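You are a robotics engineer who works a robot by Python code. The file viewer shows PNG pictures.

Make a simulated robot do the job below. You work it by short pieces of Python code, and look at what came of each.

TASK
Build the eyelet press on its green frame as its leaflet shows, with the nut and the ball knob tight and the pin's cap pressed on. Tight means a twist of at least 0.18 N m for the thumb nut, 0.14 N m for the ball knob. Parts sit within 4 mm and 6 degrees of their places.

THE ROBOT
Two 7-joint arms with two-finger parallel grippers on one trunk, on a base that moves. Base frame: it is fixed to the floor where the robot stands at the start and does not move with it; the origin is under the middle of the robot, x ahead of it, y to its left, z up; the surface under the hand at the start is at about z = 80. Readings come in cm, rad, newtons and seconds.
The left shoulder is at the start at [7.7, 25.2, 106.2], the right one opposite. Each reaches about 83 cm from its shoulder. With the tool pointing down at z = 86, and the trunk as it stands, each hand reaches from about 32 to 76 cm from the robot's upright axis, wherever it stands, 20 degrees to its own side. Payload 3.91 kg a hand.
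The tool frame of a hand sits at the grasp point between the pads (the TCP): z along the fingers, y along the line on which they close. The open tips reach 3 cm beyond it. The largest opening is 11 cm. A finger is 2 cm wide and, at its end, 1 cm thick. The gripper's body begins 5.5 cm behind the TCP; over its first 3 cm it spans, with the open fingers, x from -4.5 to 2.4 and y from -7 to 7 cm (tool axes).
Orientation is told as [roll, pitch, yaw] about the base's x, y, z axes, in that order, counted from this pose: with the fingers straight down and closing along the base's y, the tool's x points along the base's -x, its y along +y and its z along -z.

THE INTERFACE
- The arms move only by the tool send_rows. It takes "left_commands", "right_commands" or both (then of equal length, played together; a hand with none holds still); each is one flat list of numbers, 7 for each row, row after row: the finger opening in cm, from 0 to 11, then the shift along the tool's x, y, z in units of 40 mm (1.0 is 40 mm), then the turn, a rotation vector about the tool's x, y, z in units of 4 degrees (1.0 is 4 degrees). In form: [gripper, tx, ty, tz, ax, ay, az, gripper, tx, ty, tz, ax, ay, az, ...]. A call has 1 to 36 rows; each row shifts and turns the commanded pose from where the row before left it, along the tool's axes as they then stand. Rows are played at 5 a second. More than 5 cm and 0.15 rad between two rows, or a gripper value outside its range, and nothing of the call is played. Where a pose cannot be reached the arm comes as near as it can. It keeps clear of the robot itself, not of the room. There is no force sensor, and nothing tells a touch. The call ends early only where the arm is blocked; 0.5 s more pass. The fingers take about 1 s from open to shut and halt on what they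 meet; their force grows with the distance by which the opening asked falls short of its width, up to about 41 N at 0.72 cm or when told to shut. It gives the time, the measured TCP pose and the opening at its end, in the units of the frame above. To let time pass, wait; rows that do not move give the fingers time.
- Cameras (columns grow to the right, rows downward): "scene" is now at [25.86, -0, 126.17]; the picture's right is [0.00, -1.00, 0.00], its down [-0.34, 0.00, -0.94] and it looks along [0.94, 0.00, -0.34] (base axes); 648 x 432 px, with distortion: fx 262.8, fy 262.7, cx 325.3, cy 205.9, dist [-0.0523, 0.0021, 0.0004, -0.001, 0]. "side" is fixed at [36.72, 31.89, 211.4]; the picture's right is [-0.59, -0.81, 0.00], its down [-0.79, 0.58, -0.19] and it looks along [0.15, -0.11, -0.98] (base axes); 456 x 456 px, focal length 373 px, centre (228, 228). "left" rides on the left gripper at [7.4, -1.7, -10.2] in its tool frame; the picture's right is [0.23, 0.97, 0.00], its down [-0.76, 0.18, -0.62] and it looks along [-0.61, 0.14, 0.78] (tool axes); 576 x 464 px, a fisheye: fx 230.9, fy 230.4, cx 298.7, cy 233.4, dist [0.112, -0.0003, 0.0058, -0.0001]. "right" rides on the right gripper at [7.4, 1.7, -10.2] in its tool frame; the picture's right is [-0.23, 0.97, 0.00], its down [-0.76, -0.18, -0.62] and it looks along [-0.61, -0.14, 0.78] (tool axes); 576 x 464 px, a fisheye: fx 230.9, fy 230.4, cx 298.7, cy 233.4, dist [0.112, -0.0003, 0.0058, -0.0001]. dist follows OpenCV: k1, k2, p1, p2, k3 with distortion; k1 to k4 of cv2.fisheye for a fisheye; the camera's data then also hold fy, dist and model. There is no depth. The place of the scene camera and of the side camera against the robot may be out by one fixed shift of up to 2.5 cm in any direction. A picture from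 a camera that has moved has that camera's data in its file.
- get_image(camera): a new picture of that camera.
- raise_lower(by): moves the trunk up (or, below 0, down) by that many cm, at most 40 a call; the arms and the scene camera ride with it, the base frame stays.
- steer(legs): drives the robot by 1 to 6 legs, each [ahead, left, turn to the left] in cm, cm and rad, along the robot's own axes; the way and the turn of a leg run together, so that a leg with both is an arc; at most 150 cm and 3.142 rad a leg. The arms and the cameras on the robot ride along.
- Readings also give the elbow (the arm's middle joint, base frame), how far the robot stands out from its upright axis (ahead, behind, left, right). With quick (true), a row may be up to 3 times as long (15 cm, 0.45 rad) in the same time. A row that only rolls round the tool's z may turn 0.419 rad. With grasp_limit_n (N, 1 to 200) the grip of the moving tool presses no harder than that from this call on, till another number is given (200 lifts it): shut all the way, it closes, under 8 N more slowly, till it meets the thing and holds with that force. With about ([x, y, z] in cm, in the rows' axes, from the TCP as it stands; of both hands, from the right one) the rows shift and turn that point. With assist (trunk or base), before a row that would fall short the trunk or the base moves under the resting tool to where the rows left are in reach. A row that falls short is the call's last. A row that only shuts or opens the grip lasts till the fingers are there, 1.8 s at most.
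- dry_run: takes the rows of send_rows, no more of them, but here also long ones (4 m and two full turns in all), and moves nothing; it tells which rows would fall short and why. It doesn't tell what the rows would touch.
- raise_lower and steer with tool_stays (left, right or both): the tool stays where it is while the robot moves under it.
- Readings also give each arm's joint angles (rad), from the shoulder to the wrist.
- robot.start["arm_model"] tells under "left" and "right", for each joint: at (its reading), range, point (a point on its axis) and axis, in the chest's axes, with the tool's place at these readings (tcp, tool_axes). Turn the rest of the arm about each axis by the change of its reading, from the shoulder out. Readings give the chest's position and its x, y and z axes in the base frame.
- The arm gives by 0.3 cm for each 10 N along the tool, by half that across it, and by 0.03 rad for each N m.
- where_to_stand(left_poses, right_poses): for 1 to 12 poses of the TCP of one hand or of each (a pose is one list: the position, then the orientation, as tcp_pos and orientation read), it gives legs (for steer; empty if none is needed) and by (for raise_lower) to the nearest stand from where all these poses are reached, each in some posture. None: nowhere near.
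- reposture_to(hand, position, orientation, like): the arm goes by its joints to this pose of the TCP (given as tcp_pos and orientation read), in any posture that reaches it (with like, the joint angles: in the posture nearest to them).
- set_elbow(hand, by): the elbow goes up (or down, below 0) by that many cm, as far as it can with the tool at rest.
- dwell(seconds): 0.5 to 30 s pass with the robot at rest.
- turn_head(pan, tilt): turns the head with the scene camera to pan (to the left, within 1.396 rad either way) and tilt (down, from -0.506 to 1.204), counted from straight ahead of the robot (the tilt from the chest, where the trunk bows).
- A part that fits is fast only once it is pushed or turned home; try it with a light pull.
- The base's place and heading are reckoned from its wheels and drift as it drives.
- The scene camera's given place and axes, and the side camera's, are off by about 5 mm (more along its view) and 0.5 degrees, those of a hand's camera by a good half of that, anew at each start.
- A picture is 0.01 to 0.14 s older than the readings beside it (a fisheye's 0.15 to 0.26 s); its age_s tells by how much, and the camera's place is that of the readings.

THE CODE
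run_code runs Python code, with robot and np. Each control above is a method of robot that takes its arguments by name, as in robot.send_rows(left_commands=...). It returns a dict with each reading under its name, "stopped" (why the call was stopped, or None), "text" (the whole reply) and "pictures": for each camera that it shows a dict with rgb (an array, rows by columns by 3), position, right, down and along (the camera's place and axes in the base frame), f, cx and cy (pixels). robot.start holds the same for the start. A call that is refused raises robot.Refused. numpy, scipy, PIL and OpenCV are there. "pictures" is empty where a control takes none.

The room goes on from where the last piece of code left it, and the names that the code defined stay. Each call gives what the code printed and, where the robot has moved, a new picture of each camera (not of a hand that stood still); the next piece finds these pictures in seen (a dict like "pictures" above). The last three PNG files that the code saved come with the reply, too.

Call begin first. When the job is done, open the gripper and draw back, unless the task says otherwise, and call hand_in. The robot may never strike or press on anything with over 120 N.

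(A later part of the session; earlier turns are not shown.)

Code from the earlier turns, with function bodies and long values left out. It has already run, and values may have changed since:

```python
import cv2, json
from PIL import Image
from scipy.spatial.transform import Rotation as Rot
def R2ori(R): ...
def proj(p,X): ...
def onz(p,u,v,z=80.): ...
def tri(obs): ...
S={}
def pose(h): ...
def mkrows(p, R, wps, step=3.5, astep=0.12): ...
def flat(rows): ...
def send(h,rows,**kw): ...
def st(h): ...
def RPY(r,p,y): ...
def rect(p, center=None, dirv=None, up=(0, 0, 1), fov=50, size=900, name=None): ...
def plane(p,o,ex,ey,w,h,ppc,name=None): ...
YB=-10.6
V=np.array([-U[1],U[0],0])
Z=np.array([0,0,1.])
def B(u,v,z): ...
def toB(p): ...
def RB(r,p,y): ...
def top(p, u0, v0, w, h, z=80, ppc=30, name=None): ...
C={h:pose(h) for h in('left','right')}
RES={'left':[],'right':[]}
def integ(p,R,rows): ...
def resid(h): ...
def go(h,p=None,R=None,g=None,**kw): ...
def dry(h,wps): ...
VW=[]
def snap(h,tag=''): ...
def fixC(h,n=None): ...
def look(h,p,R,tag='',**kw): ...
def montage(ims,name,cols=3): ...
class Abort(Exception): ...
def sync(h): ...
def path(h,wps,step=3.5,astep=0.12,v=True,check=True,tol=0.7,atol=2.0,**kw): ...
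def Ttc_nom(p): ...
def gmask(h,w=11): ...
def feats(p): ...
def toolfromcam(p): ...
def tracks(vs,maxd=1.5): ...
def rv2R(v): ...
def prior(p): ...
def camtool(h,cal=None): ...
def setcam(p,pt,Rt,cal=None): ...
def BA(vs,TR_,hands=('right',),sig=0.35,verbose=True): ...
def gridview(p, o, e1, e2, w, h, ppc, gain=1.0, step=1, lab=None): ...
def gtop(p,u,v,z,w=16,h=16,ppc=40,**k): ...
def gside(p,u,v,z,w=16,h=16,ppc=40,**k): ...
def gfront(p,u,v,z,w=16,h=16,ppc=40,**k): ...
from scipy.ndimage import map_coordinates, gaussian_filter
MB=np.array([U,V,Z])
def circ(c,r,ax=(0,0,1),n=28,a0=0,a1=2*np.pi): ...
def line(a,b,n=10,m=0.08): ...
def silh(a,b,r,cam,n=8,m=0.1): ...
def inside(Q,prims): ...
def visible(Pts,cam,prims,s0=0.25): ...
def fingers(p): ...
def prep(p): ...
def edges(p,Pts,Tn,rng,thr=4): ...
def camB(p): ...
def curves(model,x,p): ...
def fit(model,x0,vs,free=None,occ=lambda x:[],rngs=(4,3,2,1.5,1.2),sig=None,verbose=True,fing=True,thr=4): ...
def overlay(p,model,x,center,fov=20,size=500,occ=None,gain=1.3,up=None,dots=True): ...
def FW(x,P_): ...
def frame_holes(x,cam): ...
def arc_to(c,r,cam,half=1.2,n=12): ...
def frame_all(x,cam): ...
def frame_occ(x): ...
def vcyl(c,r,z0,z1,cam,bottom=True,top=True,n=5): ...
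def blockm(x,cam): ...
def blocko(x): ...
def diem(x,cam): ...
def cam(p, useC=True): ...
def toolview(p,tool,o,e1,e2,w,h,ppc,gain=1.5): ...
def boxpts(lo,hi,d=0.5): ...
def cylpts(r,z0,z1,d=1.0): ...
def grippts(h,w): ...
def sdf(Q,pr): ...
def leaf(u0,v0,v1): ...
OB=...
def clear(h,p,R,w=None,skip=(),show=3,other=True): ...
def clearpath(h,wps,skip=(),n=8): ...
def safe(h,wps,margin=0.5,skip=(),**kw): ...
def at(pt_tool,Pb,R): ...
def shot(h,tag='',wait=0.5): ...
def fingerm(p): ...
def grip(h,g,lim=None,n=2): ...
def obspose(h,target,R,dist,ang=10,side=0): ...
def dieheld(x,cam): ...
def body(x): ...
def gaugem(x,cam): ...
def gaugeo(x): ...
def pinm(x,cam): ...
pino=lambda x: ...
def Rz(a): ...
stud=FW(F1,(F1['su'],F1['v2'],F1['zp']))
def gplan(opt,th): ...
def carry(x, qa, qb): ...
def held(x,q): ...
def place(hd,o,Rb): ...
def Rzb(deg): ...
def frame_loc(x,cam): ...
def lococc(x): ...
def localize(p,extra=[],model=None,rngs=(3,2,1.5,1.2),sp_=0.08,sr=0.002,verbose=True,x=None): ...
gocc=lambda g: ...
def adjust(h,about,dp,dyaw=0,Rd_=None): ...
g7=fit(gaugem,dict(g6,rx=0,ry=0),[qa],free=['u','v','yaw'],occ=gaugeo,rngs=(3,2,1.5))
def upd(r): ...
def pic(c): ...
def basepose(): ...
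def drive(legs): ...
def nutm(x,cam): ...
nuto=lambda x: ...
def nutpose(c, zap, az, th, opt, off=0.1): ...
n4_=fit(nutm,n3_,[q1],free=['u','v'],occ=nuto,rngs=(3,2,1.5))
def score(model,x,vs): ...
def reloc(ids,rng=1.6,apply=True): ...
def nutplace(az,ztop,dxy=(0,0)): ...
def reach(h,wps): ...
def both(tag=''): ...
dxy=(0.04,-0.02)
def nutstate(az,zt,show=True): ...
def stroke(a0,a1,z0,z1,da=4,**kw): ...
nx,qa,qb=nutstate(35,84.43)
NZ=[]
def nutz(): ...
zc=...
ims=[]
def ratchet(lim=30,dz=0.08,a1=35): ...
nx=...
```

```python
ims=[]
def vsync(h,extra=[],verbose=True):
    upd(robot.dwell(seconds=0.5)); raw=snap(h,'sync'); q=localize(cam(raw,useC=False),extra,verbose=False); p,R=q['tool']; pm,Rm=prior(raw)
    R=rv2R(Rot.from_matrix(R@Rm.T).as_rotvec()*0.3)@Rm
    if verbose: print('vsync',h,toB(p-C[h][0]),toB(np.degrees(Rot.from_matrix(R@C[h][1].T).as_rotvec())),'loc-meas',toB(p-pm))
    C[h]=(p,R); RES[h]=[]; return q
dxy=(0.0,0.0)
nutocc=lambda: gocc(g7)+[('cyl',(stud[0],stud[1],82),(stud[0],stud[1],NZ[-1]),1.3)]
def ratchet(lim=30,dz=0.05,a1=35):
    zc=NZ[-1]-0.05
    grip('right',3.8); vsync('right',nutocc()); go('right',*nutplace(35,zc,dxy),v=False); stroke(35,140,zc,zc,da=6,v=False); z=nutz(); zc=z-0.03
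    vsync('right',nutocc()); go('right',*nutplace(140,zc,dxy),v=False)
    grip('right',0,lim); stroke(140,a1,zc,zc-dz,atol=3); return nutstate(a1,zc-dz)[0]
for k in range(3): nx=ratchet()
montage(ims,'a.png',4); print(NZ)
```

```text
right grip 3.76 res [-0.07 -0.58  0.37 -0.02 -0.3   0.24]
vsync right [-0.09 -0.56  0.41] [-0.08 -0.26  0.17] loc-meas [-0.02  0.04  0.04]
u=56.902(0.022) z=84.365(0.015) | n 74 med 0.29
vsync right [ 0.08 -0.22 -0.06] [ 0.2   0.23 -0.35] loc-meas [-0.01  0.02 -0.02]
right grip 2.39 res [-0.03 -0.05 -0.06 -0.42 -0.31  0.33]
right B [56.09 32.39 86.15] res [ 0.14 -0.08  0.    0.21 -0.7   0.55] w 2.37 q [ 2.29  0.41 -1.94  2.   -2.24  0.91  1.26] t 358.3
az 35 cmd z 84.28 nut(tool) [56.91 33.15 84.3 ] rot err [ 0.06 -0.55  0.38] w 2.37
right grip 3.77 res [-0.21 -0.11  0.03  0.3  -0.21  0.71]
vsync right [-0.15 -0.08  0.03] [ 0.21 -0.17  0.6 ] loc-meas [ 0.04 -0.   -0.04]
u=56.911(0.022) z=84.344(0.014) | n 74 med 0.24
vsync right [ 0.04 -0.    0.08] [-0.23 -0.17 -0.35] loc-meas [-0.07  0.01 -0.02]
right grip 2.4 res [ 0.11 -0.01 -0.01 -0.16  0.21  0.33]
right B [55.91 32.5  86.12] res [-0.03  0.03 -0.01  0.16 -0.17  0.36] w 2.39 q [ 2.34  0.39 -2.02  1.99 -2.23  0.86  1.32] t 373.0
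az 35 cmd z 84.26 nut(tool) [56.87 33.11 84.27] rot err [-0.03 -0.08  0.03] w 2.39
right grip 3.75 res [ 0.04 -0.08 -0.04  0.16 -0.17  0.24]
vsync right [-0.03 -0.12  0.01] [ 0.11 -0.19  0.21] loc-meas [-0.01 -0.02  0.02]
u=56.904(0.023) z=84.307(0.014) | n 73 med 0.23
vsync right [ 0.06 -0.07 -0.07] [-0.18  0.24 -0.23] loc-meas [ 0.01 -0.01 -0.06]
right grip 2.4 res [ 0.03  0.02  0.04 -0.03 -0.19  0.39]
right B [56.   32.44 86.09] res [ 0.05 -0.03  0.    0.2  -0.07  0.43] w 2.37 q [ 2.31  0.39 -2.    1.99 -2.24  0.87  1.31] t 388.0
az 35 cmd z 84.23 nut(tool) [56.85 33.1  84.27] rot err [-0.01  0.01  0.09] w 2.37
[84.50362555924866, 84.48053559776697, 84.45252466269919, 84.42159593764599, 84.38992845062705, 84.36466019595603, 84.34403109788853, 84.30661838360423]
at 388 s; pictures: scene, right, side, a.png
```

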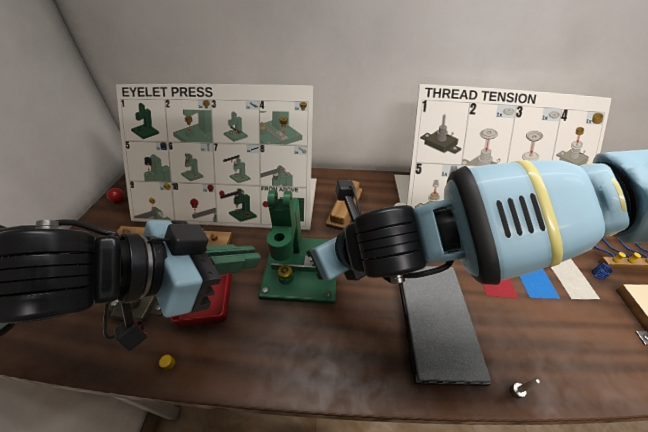

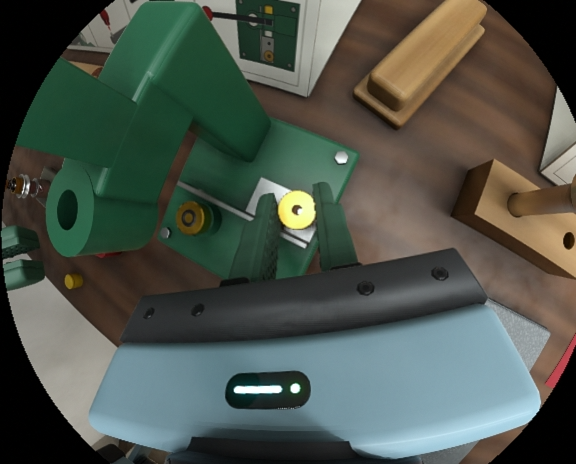

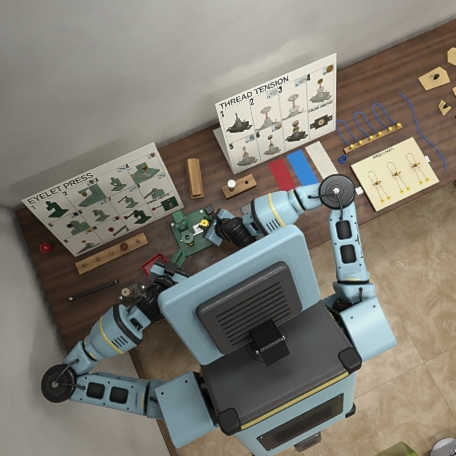

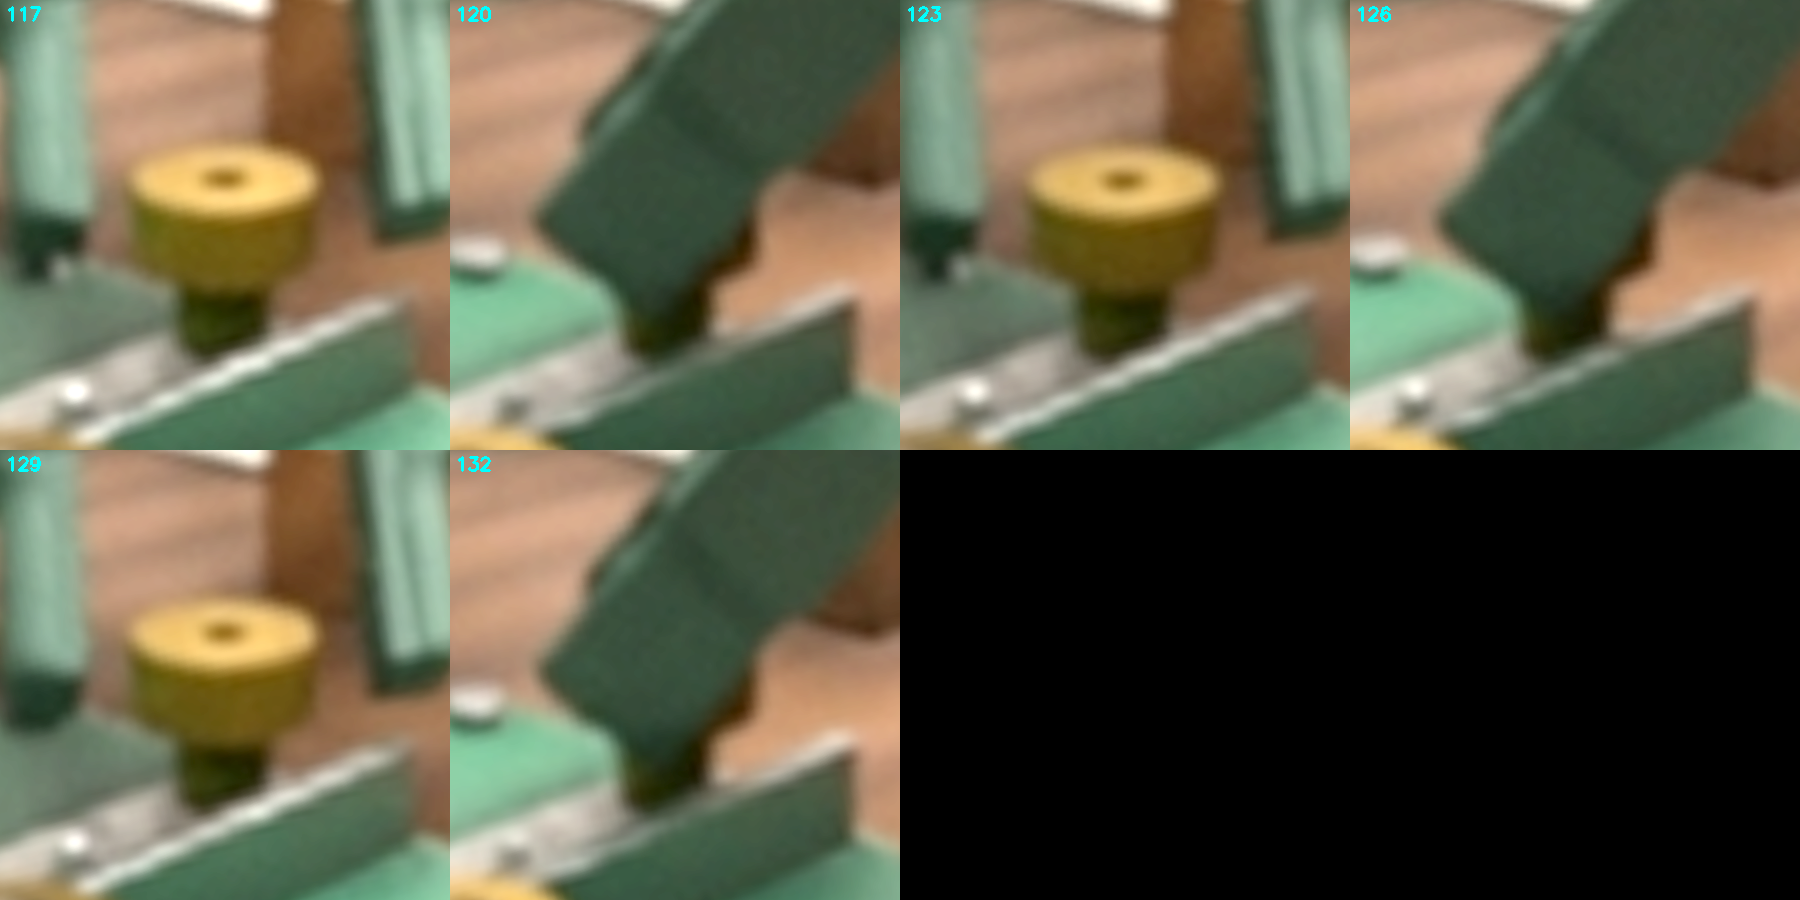

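```python
ims=[]
def ratchet(lim=30,dz=0.03):
    zc=NZ[-1]-0.03; az=ratchet.az
    grip('right',3.8); vsync('right',nutocc()); go('right',*nutplace(az,zc,dxy),v=False); stroke(az,140,zc,zc,da=6,v=False); z=nutz(); zc=z-0.0
    vsync('right',nutocc()); go('right',*nutplace(140,zc,dxy),v=False)
    grip('right',0,lim); e0=resid('right'); tight=False
    for a0,a1 in((140,105),(105,70),(70,35)):
        stroke(a0,a1,zc-dz*(140-a0)/105,zc-dz*(140-a1)/105,atol=3.5,tol=0.9,v=False); upd(robot.dwell(seconds=0.5)); e=resid('right'); print('   ',a1,e,S['right_grip_width']); ratchet.az=a1
        if e[5]>1.0: tight=True; break
    return tight
ratchet.az=35
for k in range(4):
    if ratchet(): break
montage(ims,'a.png',4); print(np.round(NZ,3))
```

```text
right grip 3.78 res [ 0.06 -0.11  0.19  0.28 -0.02  0.5 ]
vsync right [-0.04 -0.13  0.14] [ 0.13 -0.02  0.35] loc-meas [-0.02  0.06  0.01]
u=56.929(0.025) z=84.270(0.016) | n 73 med 0.27
vsync right [ 0.12 -0.01 -0.09] [-0.06 -0.   -0.01] loc-meas [-0.    0.03 -0.07]
right grip 2.39 res [ 0.04 -0.12  0.09  0.15 -0.05 -0.05]
    105 [-0.07  0.02  0.05  0.32 -0.3  -0.12] 2.37
    70 [ 0.07 -0.06 -0.    0.06 -0.18  0.05] 2.37
    35 [ 0.12  0.07  0.02  0.36 -0.45  0.13] 2.37
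right grip 3.8 res [-0.08 -0.04  0.11  0.17 -0.1   0.11]
vsync right [-0.15 -0.11  0.17] [ 0.05 -0.03  0.06] loc-meas [-0.05 -0.03  0.03]
u=56.904(0.021) z=84.253(0.015) | n 73 med 0.26
vsync right [ 0.06 -0.08 -0.12] [ 0.03 -0.1   0.11] loc-meas [ 0.04  0.01 -0.02]
right grip 2.41 res [-0.08  0.01  0.05  0.04 -0.11  0.1 ]
    105 [ 0.05  0.14 -0.05  0.31 -0.02 -0.13] 2.4
    70 [ 0.13  0.07  0.05 -0.05 -0.14  0.05] 2.4
    35 [ 0.    0.02 -0.05  0.05 -0.18  0.23] 2.4
right grip 3.78 res [ 0.01 -0.14  0.04  0.13 -0.12 -0.22]
vsync right [-0.   -0.08  0.05] [ 0.02 -0.12 -0.29] loc-meas [ 0.    0.02 -0.01]
u=56.899(0.025) z=84.222(0.015) | n 74 med 0.29
vsync right [ 0.   -0.03 -0.02] [0.02 0.15 0.  ] loc-meas [ 0.01  0.03 -0.04]
right grip 2.41 res [ 0.08 -0.07 -0.02 -0.13  0.11  0.31]
    105 [-0.03  0.03  0.02  0.26 -0.08  0.69] 2.37
    70 [-0.02 -0.03 -0.02 -0.02 -0.24  0.15] 2.37
    35 [ 0.03 -0.03 -0.   -0.05 -0.11  0.42] 2.37
right grip 3.78 res [ 0.04 -0.02  0.17 -0.05 -0.11  0.31]
vsync right [-0.04 -0.11  0.13] [-0.12 -0.12  0.24] loc-meas [-0.11 -0.05 -0.02]
u=56.895(0.024) z=84.192(0.015) | n 74 med 0.25
vsync right [ 0.05 -0.09 -0.06] [-0.25  0.2   0.22] loc-meas [-0.06  0.03  0.11]
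right grip 2.41 res [-0.03  0.01 -0.1   0.4  -0.25 -0.29]
    105 [-0.11  0.08 -0.16  0.47 -0.4   0.06] 2.41
    70 [ 0.18  0.04 -0.05  0.25 -0.15  0.12] 2.36
    35 [ 0.12 -0.05 -0.1   0.09 -0.22  0.11] 2.36
[84.5  84.48 84.45 84.42 84.39 84.36 84.34 84.31 84.27 84.25 84.22 84.19]
at 455 s; pictures: scene, side, a.png
```

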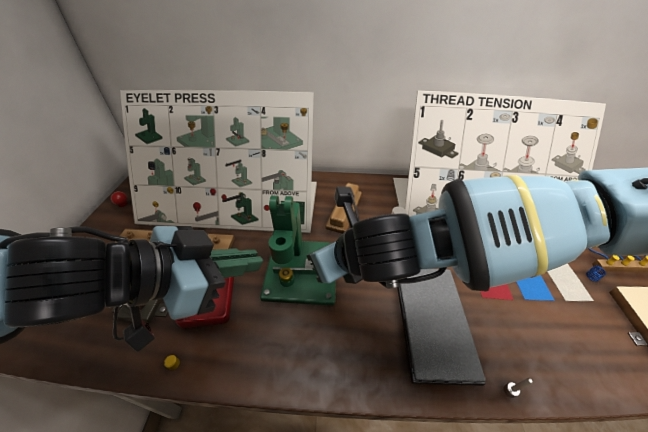

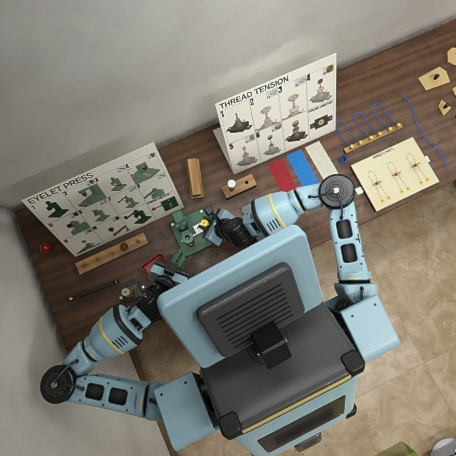

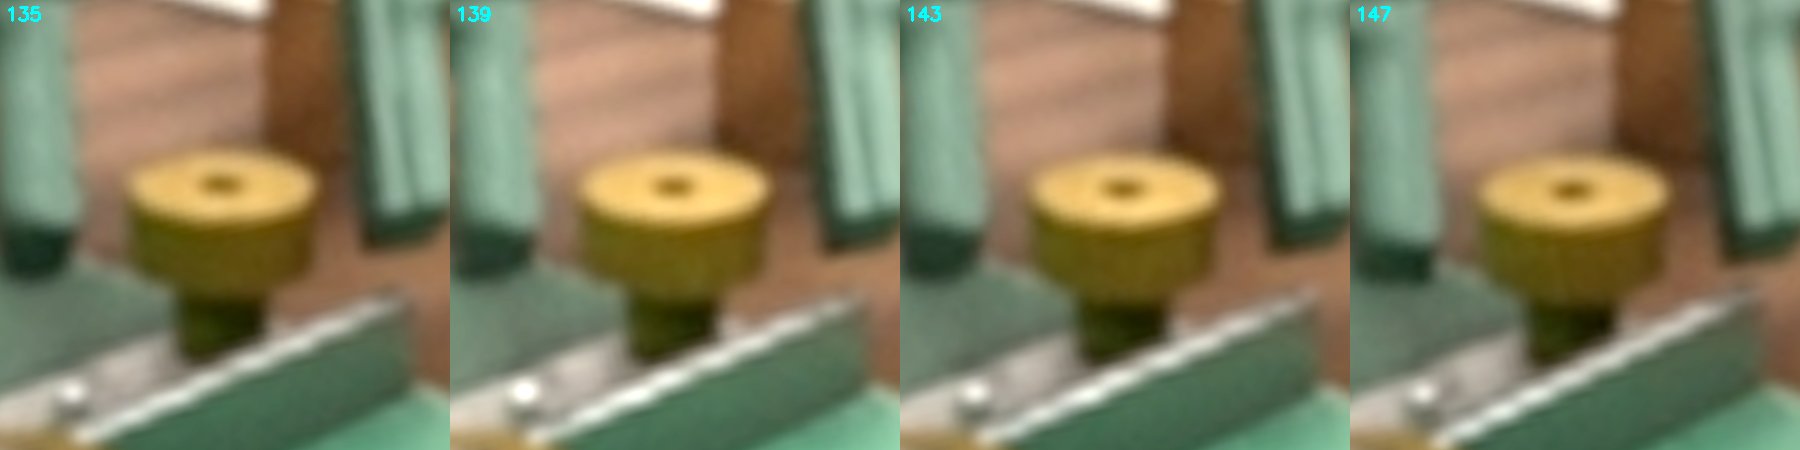

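```python
ims=[]
for k in range(2):
    if ratchet(): break
montage(ims,'a.png',2); print(np.round(NZ,3).tolist()); print(S['last'])
```

```text
right grip 3.75 res [ 0.06 -0.09  0.18  0.09 -0.22  0.11]
vsync right [-0.09 -0.1   0.07] [ 0.02 -0.2   0.11] loc-meas [-0.1   0.01  0.03]
u=56.877(0.023) z=84.173(0.015) | n 74 med 0.23
vsync right [ 0.05 -0.03  0.01] [-0.05 -0.01 -0.24] loc-meas [-0.08  0.1  -0.08]
right grip 2.4 res [-0.03  0.01 -0.02  0.01  0.07  0.44]
    105 [ 0.03  0.05 -0.18  0.43 -0.04 -0.06] 2.38
    70 [ 0.01  0.03 -0.02  0.69 -0.31  0.24] 2.38
    35 [ 0.14 -0.05 -0.06  0.5  -0.49  0.43] 2.38
right grip 3.79 res [-0.   -0.11 -0.07  0.6   0.07  0.11]
vsync right [-0.07 -0.09 -0.01] [ 0.44  0.06 -0.07] loc-meas [0.01 0.01 0.03]
u=56.891(0.025) z=84.154(0.016) | n 74 med 0.30
vsync right [ 0.01 -0.01 -0.08] [-0.26 -0.03  0.08] loc-meas [-0.04  0.03 -0.05]
right grip 2.44 res [ 0.07 -0.04  0.17 -0.17 -0.01  0.28]
    105 [ 0.01 -0.05  0.03  0.14 -0.07  0.61] 2.41
    70 [ 0.01 -0.09  0.14 -0.07 -0.04  0.47] 2.4
    35 [-0.15 -0.08  0.06  0.21  0.07  0.84] 2.44
[84.504, 84.481, 84.453, 84.422, 84.39, 84.365, 84.344, 84.307, 84.27, 84.253, 84.222, 84.192, 84.173, 84.154]
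clock: 487.8
left_tcp_pos: [55.53, 34.81, 94.45]
left_orientation: [-0.005, -0.961, -1.019]
left_grip_width: 0.59
left_joint angles: [1.81, 1.089, -1.454, 2.477, 0.754, -0.817, 0.812]
left_elbow: [44.92, 78.78, 105.32]
right_tcp_pos: [60.93, 20.8, 86.05]
right_orientation: [-0.005, 0.66, -2.714]
right_grip_width: 2.44
right_joint angles: [2.218, 0.4, -1.993, 1.962, -2.292, 0.866, 1.288]
right_elbow: [41.17, -10.99, 112.7]
right joints allow a turn about the tool's z of: [2.793, -5.061]
trunk travel left (down, up): [-37.0, 14.5]
robot x, y, heading: [10.53, 31.26, -0.206]
stands out: [55.2, 30.3, 59.8, 42.5]
chest position: [15.45, 30.46, 111.0]
chest axes: [[0.8502, -0.1739, -0.4968], [0.2002, 0.9797, -0.0002], [0.4868, -0.0994, 0.8678]]
head pan, tilt: [0.051, 0.752]
at 488 s; pictures: scene, side, a.png
```

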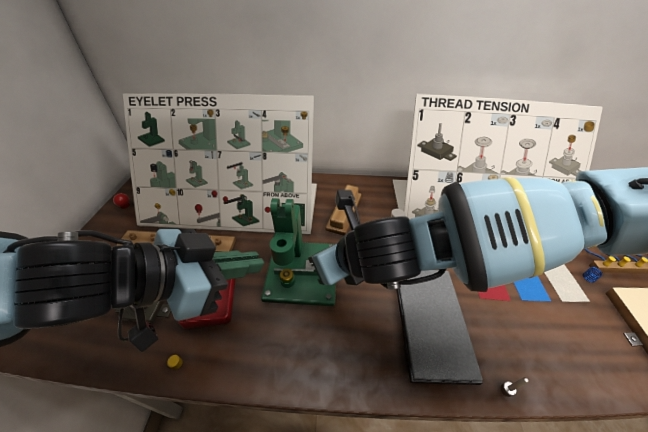

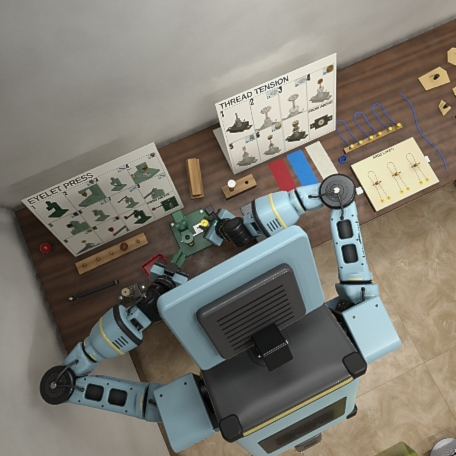

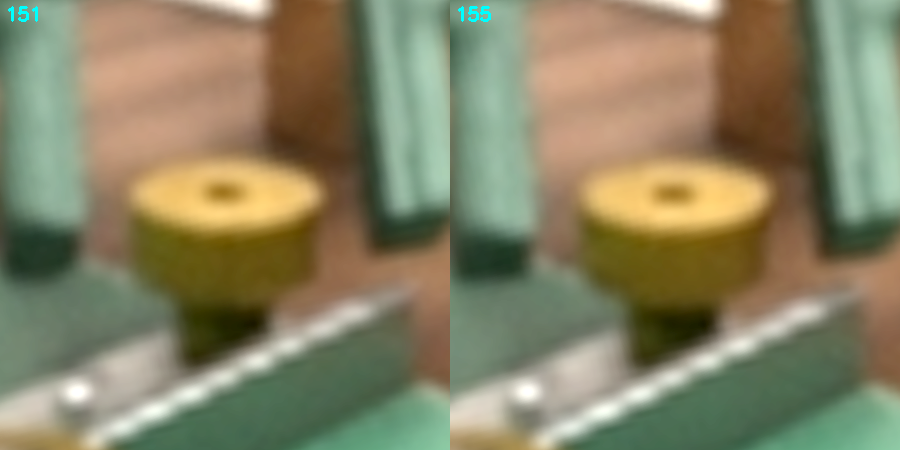

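```python
def springback(h,g,extra):
    a=shot(h); grip(h,g); b=shot(h,wait=1.0)
    a2=localize(a,extra,sp_=0.5,sr=0.02,verbose=False); b=setcam(b,*a2['tool']); b2=localize(b,extra,sp_=0.5,sr=0.02,verbose=False)
    d=toB(np.degrees(Rot.from_matrix(b2['tool'][1]@a2['tool'][1].T).as_rotvec())); print('springback deg',d,'cm',toB(b2['tool'][0]-a2['tool'][0]),'-> torque %.2f'%(-np.radians(d[2])/0.03)); return d
springback('right',3.8,nutocc())
t=ratchet(lim=200); print(t,np.round(NZ[-4:],3))
springback('right',3.8,nutocc())
```

```text
right grip 3.76 res [ 0.08 -0.26  0.12  0.24 -0.05  0.12]
springback deg [ 0.04  0.02 -0.47] cm [ 0.13 -0.03 -0.  ] -> torque 0.27
right grip 3.76 res [ 0.05 -0.25  0.12  0.24 -0.05  0.18]
vsync right [-0.04 -0.15  0.06] [ 0.16 -0.01  0.14] loc-meas [-0.02  0.09  0.01]
u=56.926(0.021) z=84.129(0.016) | n 74 med 0.26
vsync right [ 0.04 -0.01  0.  ] [-0.29  0.07 -0.02] loc-meas [-0.09  0.08 -0.05]
right grip 2.45 res [ 0.02 -0.05  0.07  0.36 -0.44 -0.02]
    105 [ 0.07  0.07  0.07  0.45 -0.31  0.36] 2.35
    70 [-0.08 -0.07  0.1   0.14 -0.3   0.67] 2.37
    35 [-0.1  -0.1   0.17  0.44 -0.25  0.44] 2.36
False [84.19 84.17 84.15 84.13]
right grip 3.77 res [ 0.02 -0.23 -0.02  0.44 -0.25  0.33]
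springback deg [ 0.06 -0.03 -0.07] cm [ 0.2   0.02 -0.  ] -> torque 0.04
at 509 s; pictures: scene, right, side
```

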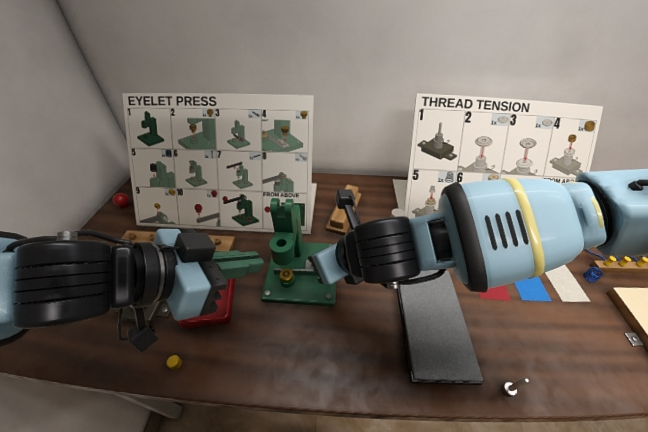

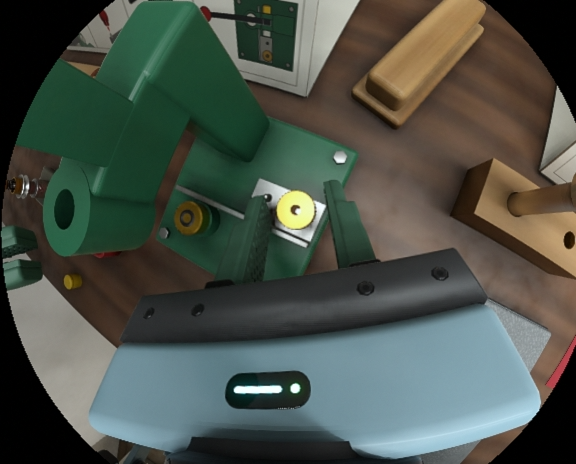

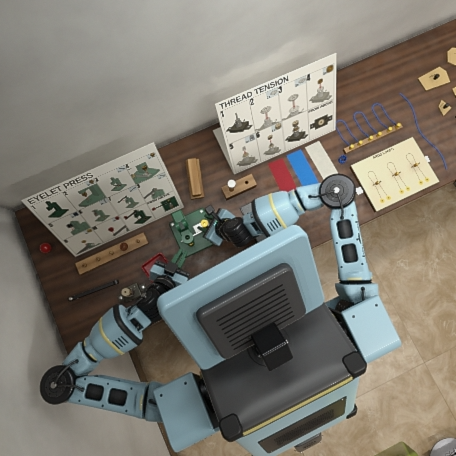

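```python
ims=[]
for k in range(2):
    t=ratchet(lim=200); springback('right',3.8,nutocc())
    if t: break
montage(ims,'a.png',2); print(np.round(NZ,3).tolist())
```

```text
right grip 3.77 res [ 0.01 -0.21 -0.03  0.44 -0.25  0.44]
vsync right [-0.02 -0.14  0.08] [ 0.34 -0.22  0.24] loc-meas [0.02 0.11 0.07]
u=56.911(0.020) z=84.134(0.014) | n 73 med 0.24
vsync right [ 0.04 -0.13 -0.03] [ 0.02 -0.03 -0.21] loc-meas [ 0.01 -0.02  0.01]
right grip 2.36 res [ 0.05  0.11 -0.09  0.01  0.07  0.44]
    105 [ 0.11  0.11 -0.09 -0.01  0.03  0.26] 2.41
    70 [ 0.01 -0.11  0.05 -0.06 -0.18  0.42] 2.4
    35 [ 0.08 -0.12 -0.01 -0.24  0.24  0.4 ] 2.41
right grip 3.85 res [ 0.01 -0.05  0.04 -0.23 -0.24  0.36]
springback deg [ 0.04 -0.52  0.02] cm [0.02 0.03 0.05] -> torque -0.01
right grip 3.85 res [-0.02 -0.04  0.02 -0.23 -0.24  0.36]
vsync right [-0.05 -0.01  0.05] [-0.27 -0.22  0.32] loc-meas [-0.01  0.05  0.02]
u=56.902(0.022) z=84.135(0.015) | n 73 med 0.27
vsync right [ 0.05 -0.14 -0.09] [ 0.17  0.12 -0.12] loc-meas [-0.06  0.02 -0.01]
right grip 2.45 res [ 0.08 -0.03 -0.08 -0.24 -0.02  0.03]
    105 [ 0.05  0.2  -0.06  0.42 -0.22  0.2 ] 2.42
    70 [-0.02 -0.08 -0.02  0.05 -0.22  0.65] 2.42
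    35 [ 0.05 -0.13  0.02 -0.19 -0.07  0.58] 2.41
right grip 3.8 res [-0.01 -0.12  0.14 -0.08  0.01  0.11]
springback deg [ 0.01 -0.01 -0.47] cm [-0.    0.02  0.1 ] -> torque 0.27
[84.504, 84.481, 84.453, 84.422, 84.39, 84.365, 84.344, 84.307, 84.27, 84.253, 84.222, 84.192, 84.173, 84.154, 84.129, 84.134, 84.135]
at 545 s; pictures: scene, side, a.png
```

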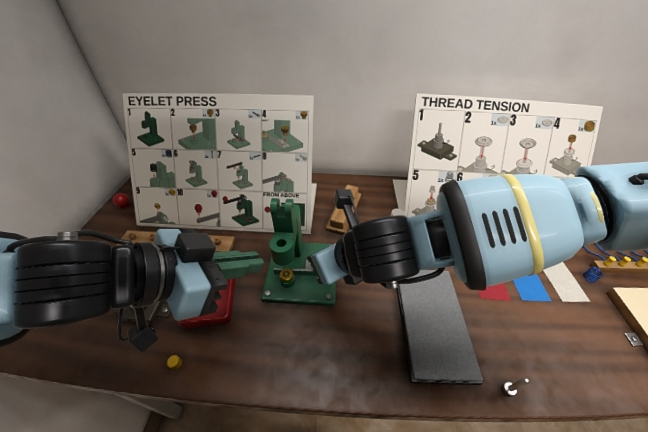

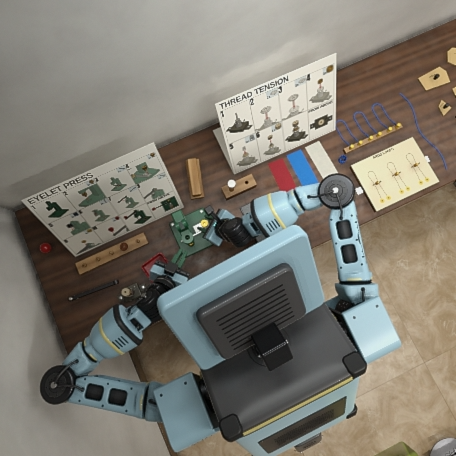

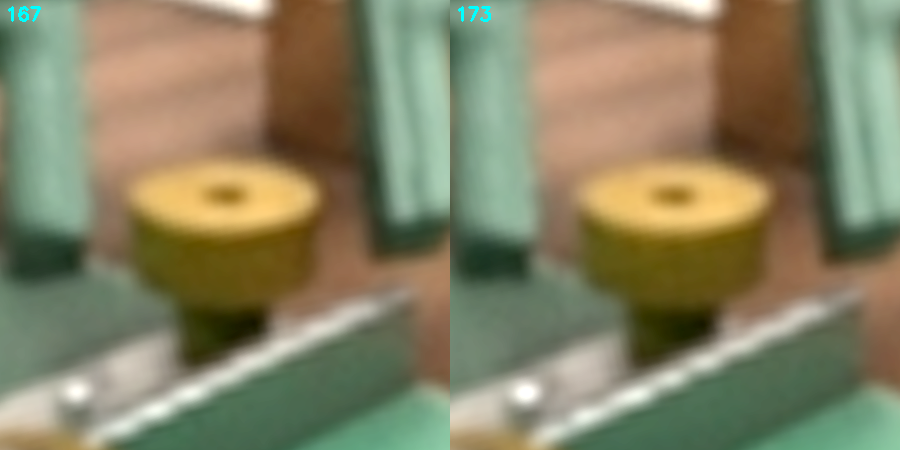

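```python
zc=84.14
def yawerr(wait=0):
    q=shot('right',wait=wait); q=localize(q,nutocc(),sp_=0.3,sr=0.01,verbose=False)
    return np.r_[toB(q['tool'][0]-C['right'][0]),toB(np.degrees(Rot.from_matrix(q['tool'][1]@C['right'][1].T).as_rotvec()))]
vsync('right',nutocc()); go('right',*nutplace(35,zc,dxy),v=False); stroke(35,110,zc,zc,da=6,v=False); stroke(110,105,zc,zc,da=3,v=False)
vsync('right',nutocc()); go('right',*nutplace(105,zc,dxy),v=False)
for closed in(0,1):
    if closed:
        stroke(75,110,zc,zc,da=6,v=False); stroke(110,105,zc,zc,da=3,v=False); print('pre',yawerr(0.5)); grip('right',0,200); print('gripped',yawerr(0.5))
    for a in(105,95,85):
        stroke(a,a-10,zc,zc,da=2,v=False); print(closed,a-10,yawerr(0),yawerr(0.5),yawerr(2))
grip('right',3.8); print('released',yawerr(1))
```

```text
vsync right [-0.13 -0.07  0.17] [-0.16  0.09  0.06] loc-meas [-0.03  0.04  0.01]
vsync right [ 0.06 -0.22 -0.01] [0.31 0.06 0.2 ] loc-meas [-0.09  0.07  0.  ]
0 95 [ 0.07  0.09 -0.01 -0.38  0.01 -0.03] [ 0.03  0.1  -0.01 -0.43 -0.   -0.34] [ 0.03  0.11 -0.01 -0.45  0.01 -0.3 ]
0 85 [ 0.04  0.03 -0.   -0.3   0.03  0.8 ] [ 0.01  0.07 -0.01 -0.29  0.15 -0.25] [ 0.01  0.08 -0.01 -0.32  0.12 -0.23]
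0 75 [-0.02 -0.    0.01 -0.52  0.18 -0.07] [ 0.06  0.    0.01 -0.52  0.15 -0.04] [ 0.07  0.01  0.01 -0.52  0.11 -0.06]
pre [ 0.06 -0.03  0.01 -0.36  0.1  -0.32]
right grip 2.41 res [-0.06  0.03 -0.   -0.26  0.11  0.08]
gripped [ 0.   -0.01  0.   -0.5   0.08 -0.23]
1 95 [ 0.02  0.03  0.   -0.3   0.12  1.81] [-0.03  0.03 -0.01 -0.24 -0.25 -0.29] [-0.03  0.03 -0.01 -0.22 -0.09 -0.4 ]
1 85 [ 0.01 -0.   -0.   -0.52  0.04  1.19] [-0.01 -0.01 -0.   -0.51  0.1   0.04] [-0.01 -0.01 -0.   -0.52  0.09 -0.03]
1 75 [ 0.01  0.04 -0.02 -0.27  0.01  1.24] [-0.    0.05 -0.01 -0.35 -0.03  0.15] [-0.    0.05 -0.01 -0.33 -0.01 -0.01]
right grip 3.83 res [ 0.23 -0.08 -0.09 -0.17  0.03 -0.09]
released [ 0.08  0.06  0.   -0.36  0.01 -0.48]
at 580 s; pictures: scene, right, side
```

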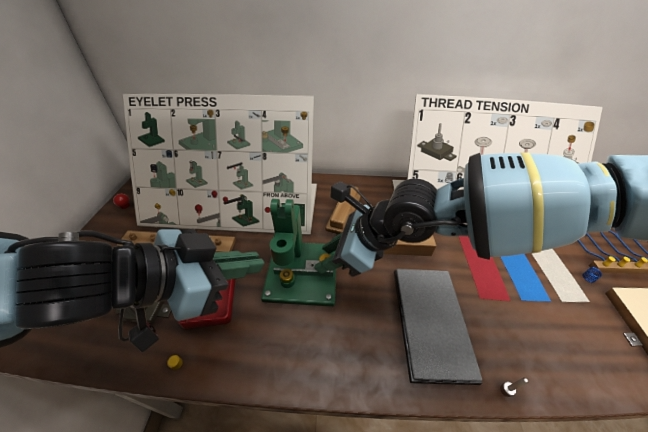

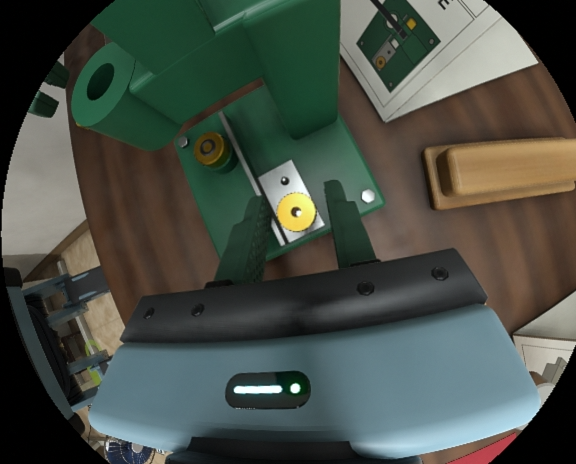

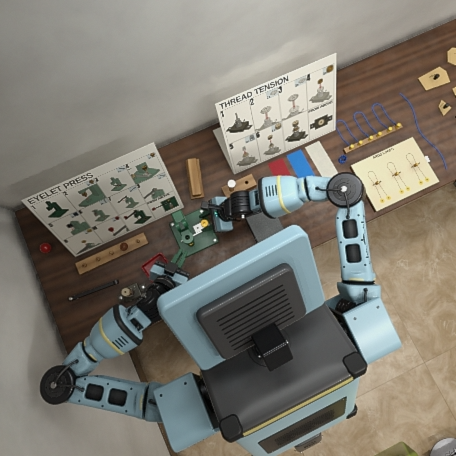

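```python
def knurl(raw):
    q=cam(raw,useC=False); q=localize(q,nutocc(),sp_=0.2,verbose=False)
    x=fit(nutm,dict(n4_,u=stud[0],v=stud[1],z=84.2),[q],free=['u','v'],occ=nuto,rngs=(2,1.5,1.2),verbose=False)
    t=np.linspace(0,2*np.pi,720,endpoint=False); im=q['rgb'].astype(np.float32)[...,:2].mean(2); prof=0
    for r in(1.15,1.2,1.25,1.3):
        uv=proj(q,np.stack([x['u']+r*np.cos(t),x['v']+r*np.sin(t),np.full(720,84.15)],1)@MB).astype(np.float32)
        prof=prof+cv2.remap(im,uv[None,:,0],uv[None,:,1],cv2.INTER_CUBIC)[0]
    return np.fft.rfft(prof)/720
sel=[v for v in VW if v['hand']=='right' and v['w']>3.5 and v['id']>=95 and v['tag']=='sync']
Fs=np.array([knurl(v) for v in sel]); A=abs(Fs).mean(0); k=np.argsort(-A[15:80])[:5]+15; print(k,A[k])
for v,f in zip(sel,Fs): print(v['id'],round(np.degrees(R2ori(v['meas'][1])[2])-YB+180),'amp %.1f phase %.0f'%(abs(f[k[0]]),np.degrees(np.angle(f[k[0]]))))
```

```text
[31 30 32 15 28] [5.93 4.39 4.29 4.16 4.13]
115 35 amp 5.2 phase -67
118 140 amp 6.2 phase 27
121 36 amp 4.1 phase 155
124 140 amp 3.9 phase -104
127 35 amp 5.2 phase 22
130 140 amp 6.4 phase 80
133 35 amp 1.9 phase -131
136 140 amp 6.8 phase -79
137 35 amp 3.6 phase 102
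140 140 amp 6.3 phase -158
141 35 amp 6.6 phase -39
144 140 amp 2.3 phase -30
145 35 amp 6.3 phase 145
148 140 amp 7.2 phase -119
149 35 amp 2.9 phase 2
152 140 amp 6.0 phase 88
153 35 amp 11.2 phase -155
156 140 amp 3.8 phase -106
159 35 amp 6.8 phase -73
162 140 amp 3.6 phase 27
165 35 amp 7.9 phase -124
168 140 amp 7.3 phase -24
171 36 amp 9.1 phase -26
174 140 amp 9.3 phase 75
177 35 amp 7.9 phase 130
178 105 amp 6.1 phase 157
at 580 s; pictures: none, as the robot has not moved
```

```python
Rv=nutplace(75,zc)[1]; pvw=nutplace(75,zc)[0]-8*B(np.cos(np.radians(75)),np.sin(np.radians(75)),0)+0.8*Z
def unwrap():
    safe('right',[(pvw,Rv)],skip=('gauge','foot','stud','plate'),step=1.5,v=False); q=localize(shot('right'),nutocc(),verbose=False)
    x=fit(nutm,dict(n4_,u=stud[0],v=stud[1],z=84.14),[q],free=['u','v'],occ=nuto,rngs=(2,1.5,1.2),verbose=False)
    t,z=np.meshgrid(np.radians(np.arange(195,315,0.125)),np.linspace(84.15,82.9,110))
    uv=proj(q,np.stack([x['u']+1.24*np.cos(t),x['v']+1.24*np.sin(t),z],-1).reshape(-1,3)@MB).astype(np.float32).reshape(*t.shape,2)
    im=cv2.remap(q['rgb'],uv[...,0],uv[...,1],cv2.INTER_CUBIC); go('right',*nutplace(75,zc,dxy),step=1.5,v=False); return im
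us=[unwrap()]
for da in(15,15):
    grip('right',0,200); stroke(75,75-da,zc,zc,da=2,v=False); grip('right',3.8); stroke(75-da,75,zc,zc,da=5,v=False); us.append(unwrap())
def enh(im):
    g=im.astype(np.float32)[...,:2].mean(2); g=g-gaussian_filter(g,(0,50)); return np.repeat(np.clip(128+g*10,0,255).astype(np.uint8)[...,None],3,2)
Image.fromarray(np.vstack([np.clip(u*1.8,0,255).astype(np.uint8) for u in us]+[enh(u) for u in us])).save('a.png')
```

```text
clear [(3.12, 'finger', 'table')]
right grip 2.38 res [ 0.11 -0.01 -0.11 -0.18 -0.01 -0.07]
right grip 3.83 res [ 0.09  0.08  0.01  0.18 -0.38 -0.16]
clear [(3.12, 'finger', 'table')]
right grip 2.41 res [ 0.17  0.04 -0.13 -0.19  0.18  0.07]
right grip 3.87 res [ 0.01 -0.04 -0.04 -0.14 -0.25 -0.08]
clear [(3.12, 'finger', 'table')]
at 601 s; pictures: scene, side, a.png
```

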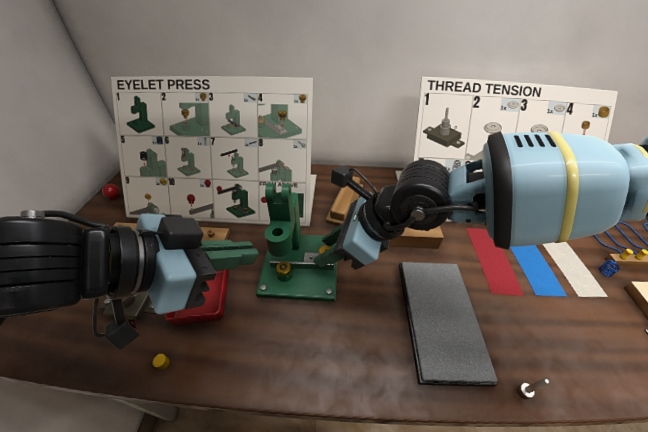

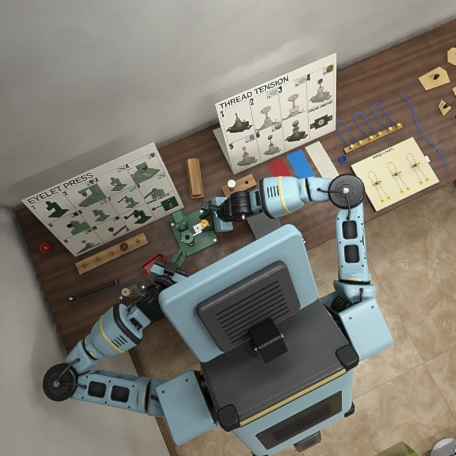

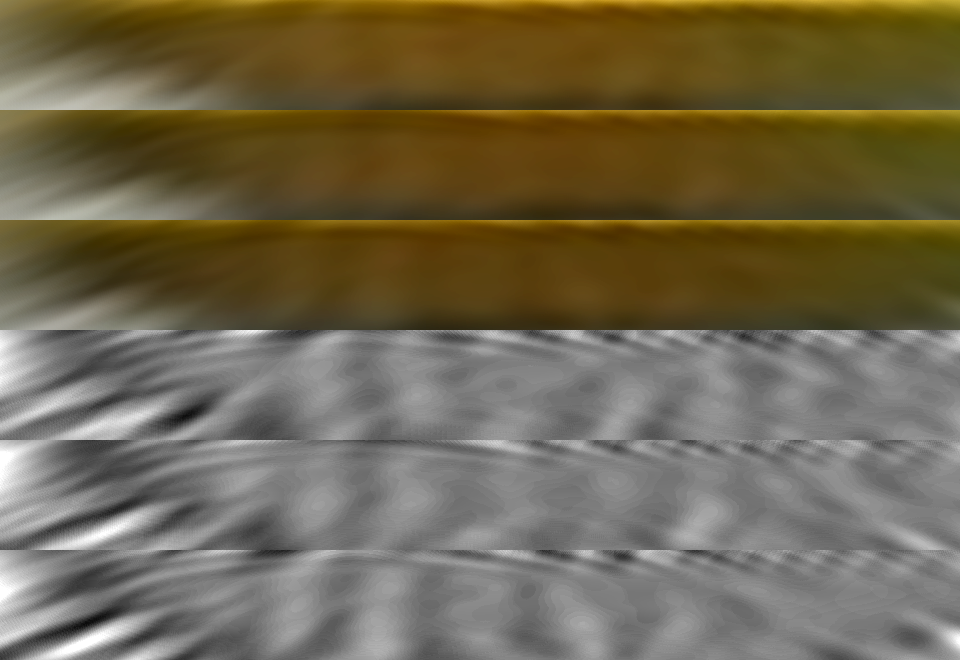

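```python
def phase(im,N=30):
    g=im.astype(np.float32)[25:85,:,:2].mean((0,2)); g=g-gaussian_filter(g,50); t=np.radians(np.arange(195,315,0.125)); w=np.zeros(960); w[230:790]=np.hanning(560)
    f=(g*w*np.exp(-1j*N*t)).sum()/w.sum(); return round(abs(f),2),round(-np.degrees(np.angle(f))/N,2)
for da in(0,6,18,30):
    if da:
        vsync('right',nutocc(),False); go('right',*nutplace(75,zc,dxy),v=False)
        grip('right',0,200); stroke(75,75-da,zc,zc,da=2,v=False); grip('right',3.8); stroke(75-da,75,zc,zc,da=5,v=False)
    us.append(unwrap())
print([phase(u) for u in us])
Image.fromarray(np.vstack([enh(u) for u in us])).save('a.png')
```

```text
clear [(3.12, 'finger', 'table')]
right grip 2.37 res [-0.07  0.03 -0.01 -0.18 -0.01 -0.01]
right grip 3.8 res [-0.07 -0.06 -0.02 -0.   -0.01  0.07]
clear [(3.12, 'finger', 'table')]
right grip 2.36 res [-0.11 -0.11 -0.07 -0.12 -0.03 -0.01]
right grip 3.87 res [ 0.04  0.23  0.01 -0.29  0.07  0.08]
clear [(3.12, 'finger', 'table')]
right grip 2.35 res [ 0.02 -0.07 -0.1  -0.1  -0.17 -0.34]
right grip 3.81 res [ 0.16  0.08  0.02 -0.21 -0.06 -0.25]
clear [(3.12, 'finger', 'table')]
[(np.float64(0.48), np.float64(-4.35)), (np.float64(0.58), np.float64(-5.12)), (np.float64(0.79), np.float64(3.12)), (np.float64(0.68), np.float64(2.85)), (np.float64(0.6), np.float64(3.09)), (np.float64(0.62), np.float64(-0.74)), (np.float64(0.66), np.float64(-1.73))]
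at 633 s; pictures: scene, side, a.png
```

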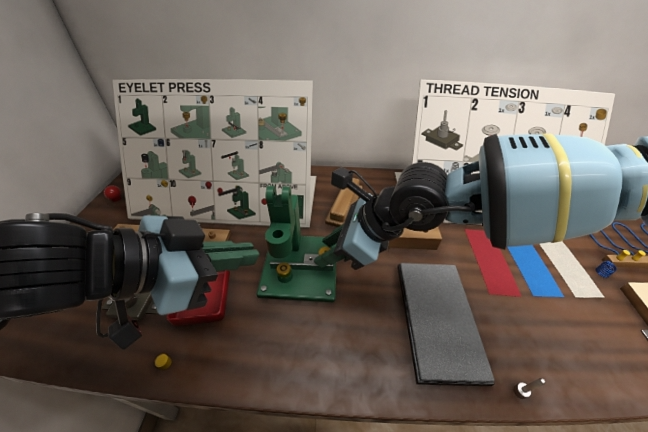

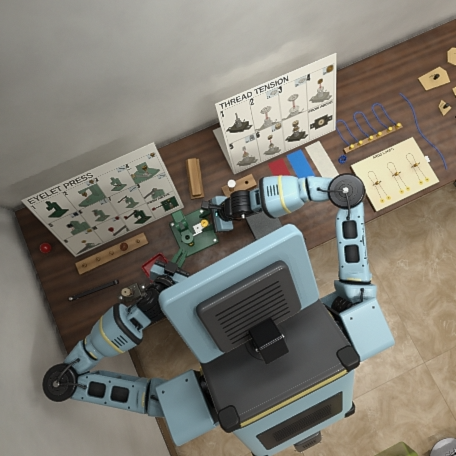

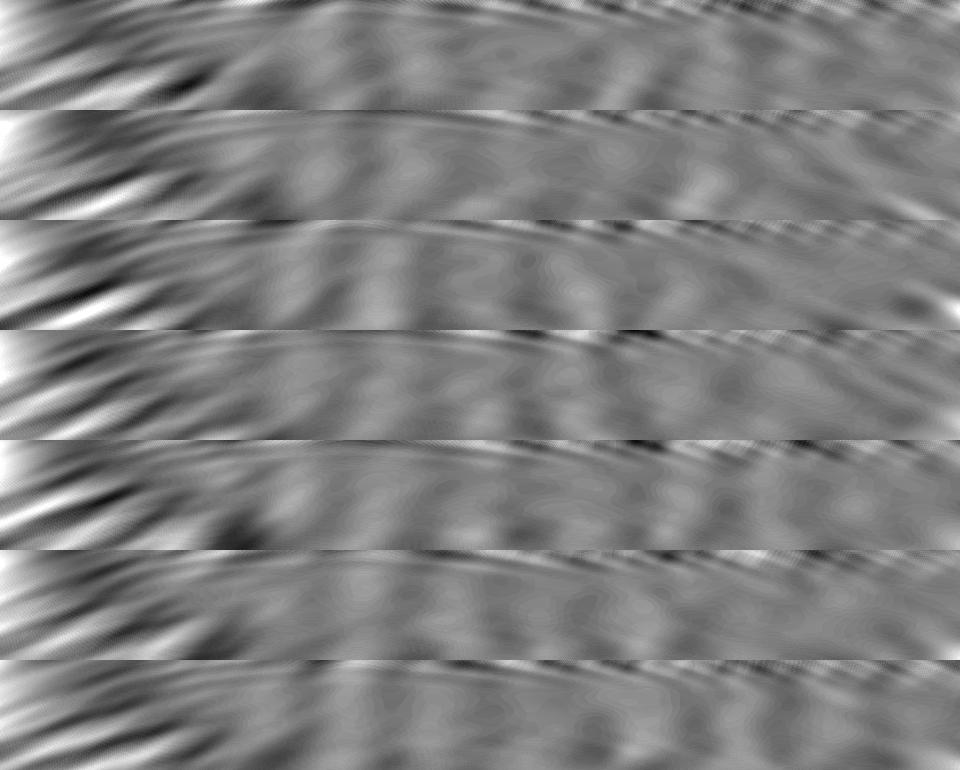

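```python
OB['stud']=('cyl',(stud[0],stud[1],81),(stud[0],stud[1],84.15),1.25)
vsync('right',nutocc())
p0,R0_=C['right']
safe('right',[(p0+6*Z-3*V,R0_),(B(52,22,99),R0_),(B(50,5,99),RB(0,0,-40))],step=2.5,astep=0.1,margin=0.3)
safe('left',[(B(46,52,100),RB(0,-35,-45))],step=2.5)
sv=[]
for p,R in [(B(53,-17,92),RB(0,0,-40)),(B(59,-23,91),RB(0,0,-40)),(B(56,-21,88.5),RB(0,-35,-60))]:
    safe('right',[(p,R)],step=2.5,astep=0.1); sv.append(shot('right','spring'))
montage([gtop(q,57,-22.5,80,10,10,60) for q in sv],'a.png',3)
```

```text
vsync right [ 0.15  0.01 -0.  ] [-0.15  0.03  0.05] loc-meas [-0.06  0.    0.  ]
clear [(0.42, 'finger', 'stud'), (6.24, 'body', 'ram'), (9.7, 'finger', 'ram')]
right B [49.95  4.88 98.83] res [-0.05 -0.12 -0.17 -0.2  -0.06 -0.12] w 3.81 q [ 2.63  0.99 -1.83  1.98 -1.26  1.61 -1.48] t 638.5
clear [(3.41, 'finger', 'head')]
left B [45.8  51.66 99.97] res [-0.2  -0.34 -0.03 -0.15 -0.35  0.22] w 0.59 q [ 2.19  1.17 -1.27  2.44  1.55 -1.25  0.55] t 639.8
clear [(8.4, 'finger', 'frog')]
right B [ 52.89 -16.98  91.98] res [-0.11  0.02 -0.02  0.09 -0.07 -0.06] w 3.81 q [ 2.54  1.29 -1.94  1.63 -1.46  1.59 -2.13] t 642.2
clear [(3.5, 'finger', 'rail')]
right B [ 58.75 -22.9   90.87] res [-0.25  0.1  -0.13  0.09 -0.07 -0.06] w 3.81 q [ 2.43  1.12 -1.92  1.2  -1.42  1.54 -2.4 ] t 643.9
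clear [(3.11, 'finger', 'rail')]
right B [ 55.98 -20.98  88.62] res [-0.02  0.02  0.12  0.1  -0.43 -0.16] w 3.81 q [ 2.44  1.31 -2.02  1.84 -2.15  1.43 -1.48] t 646.3
at 647 s; pictures: scene, right, left, side, a.png
```

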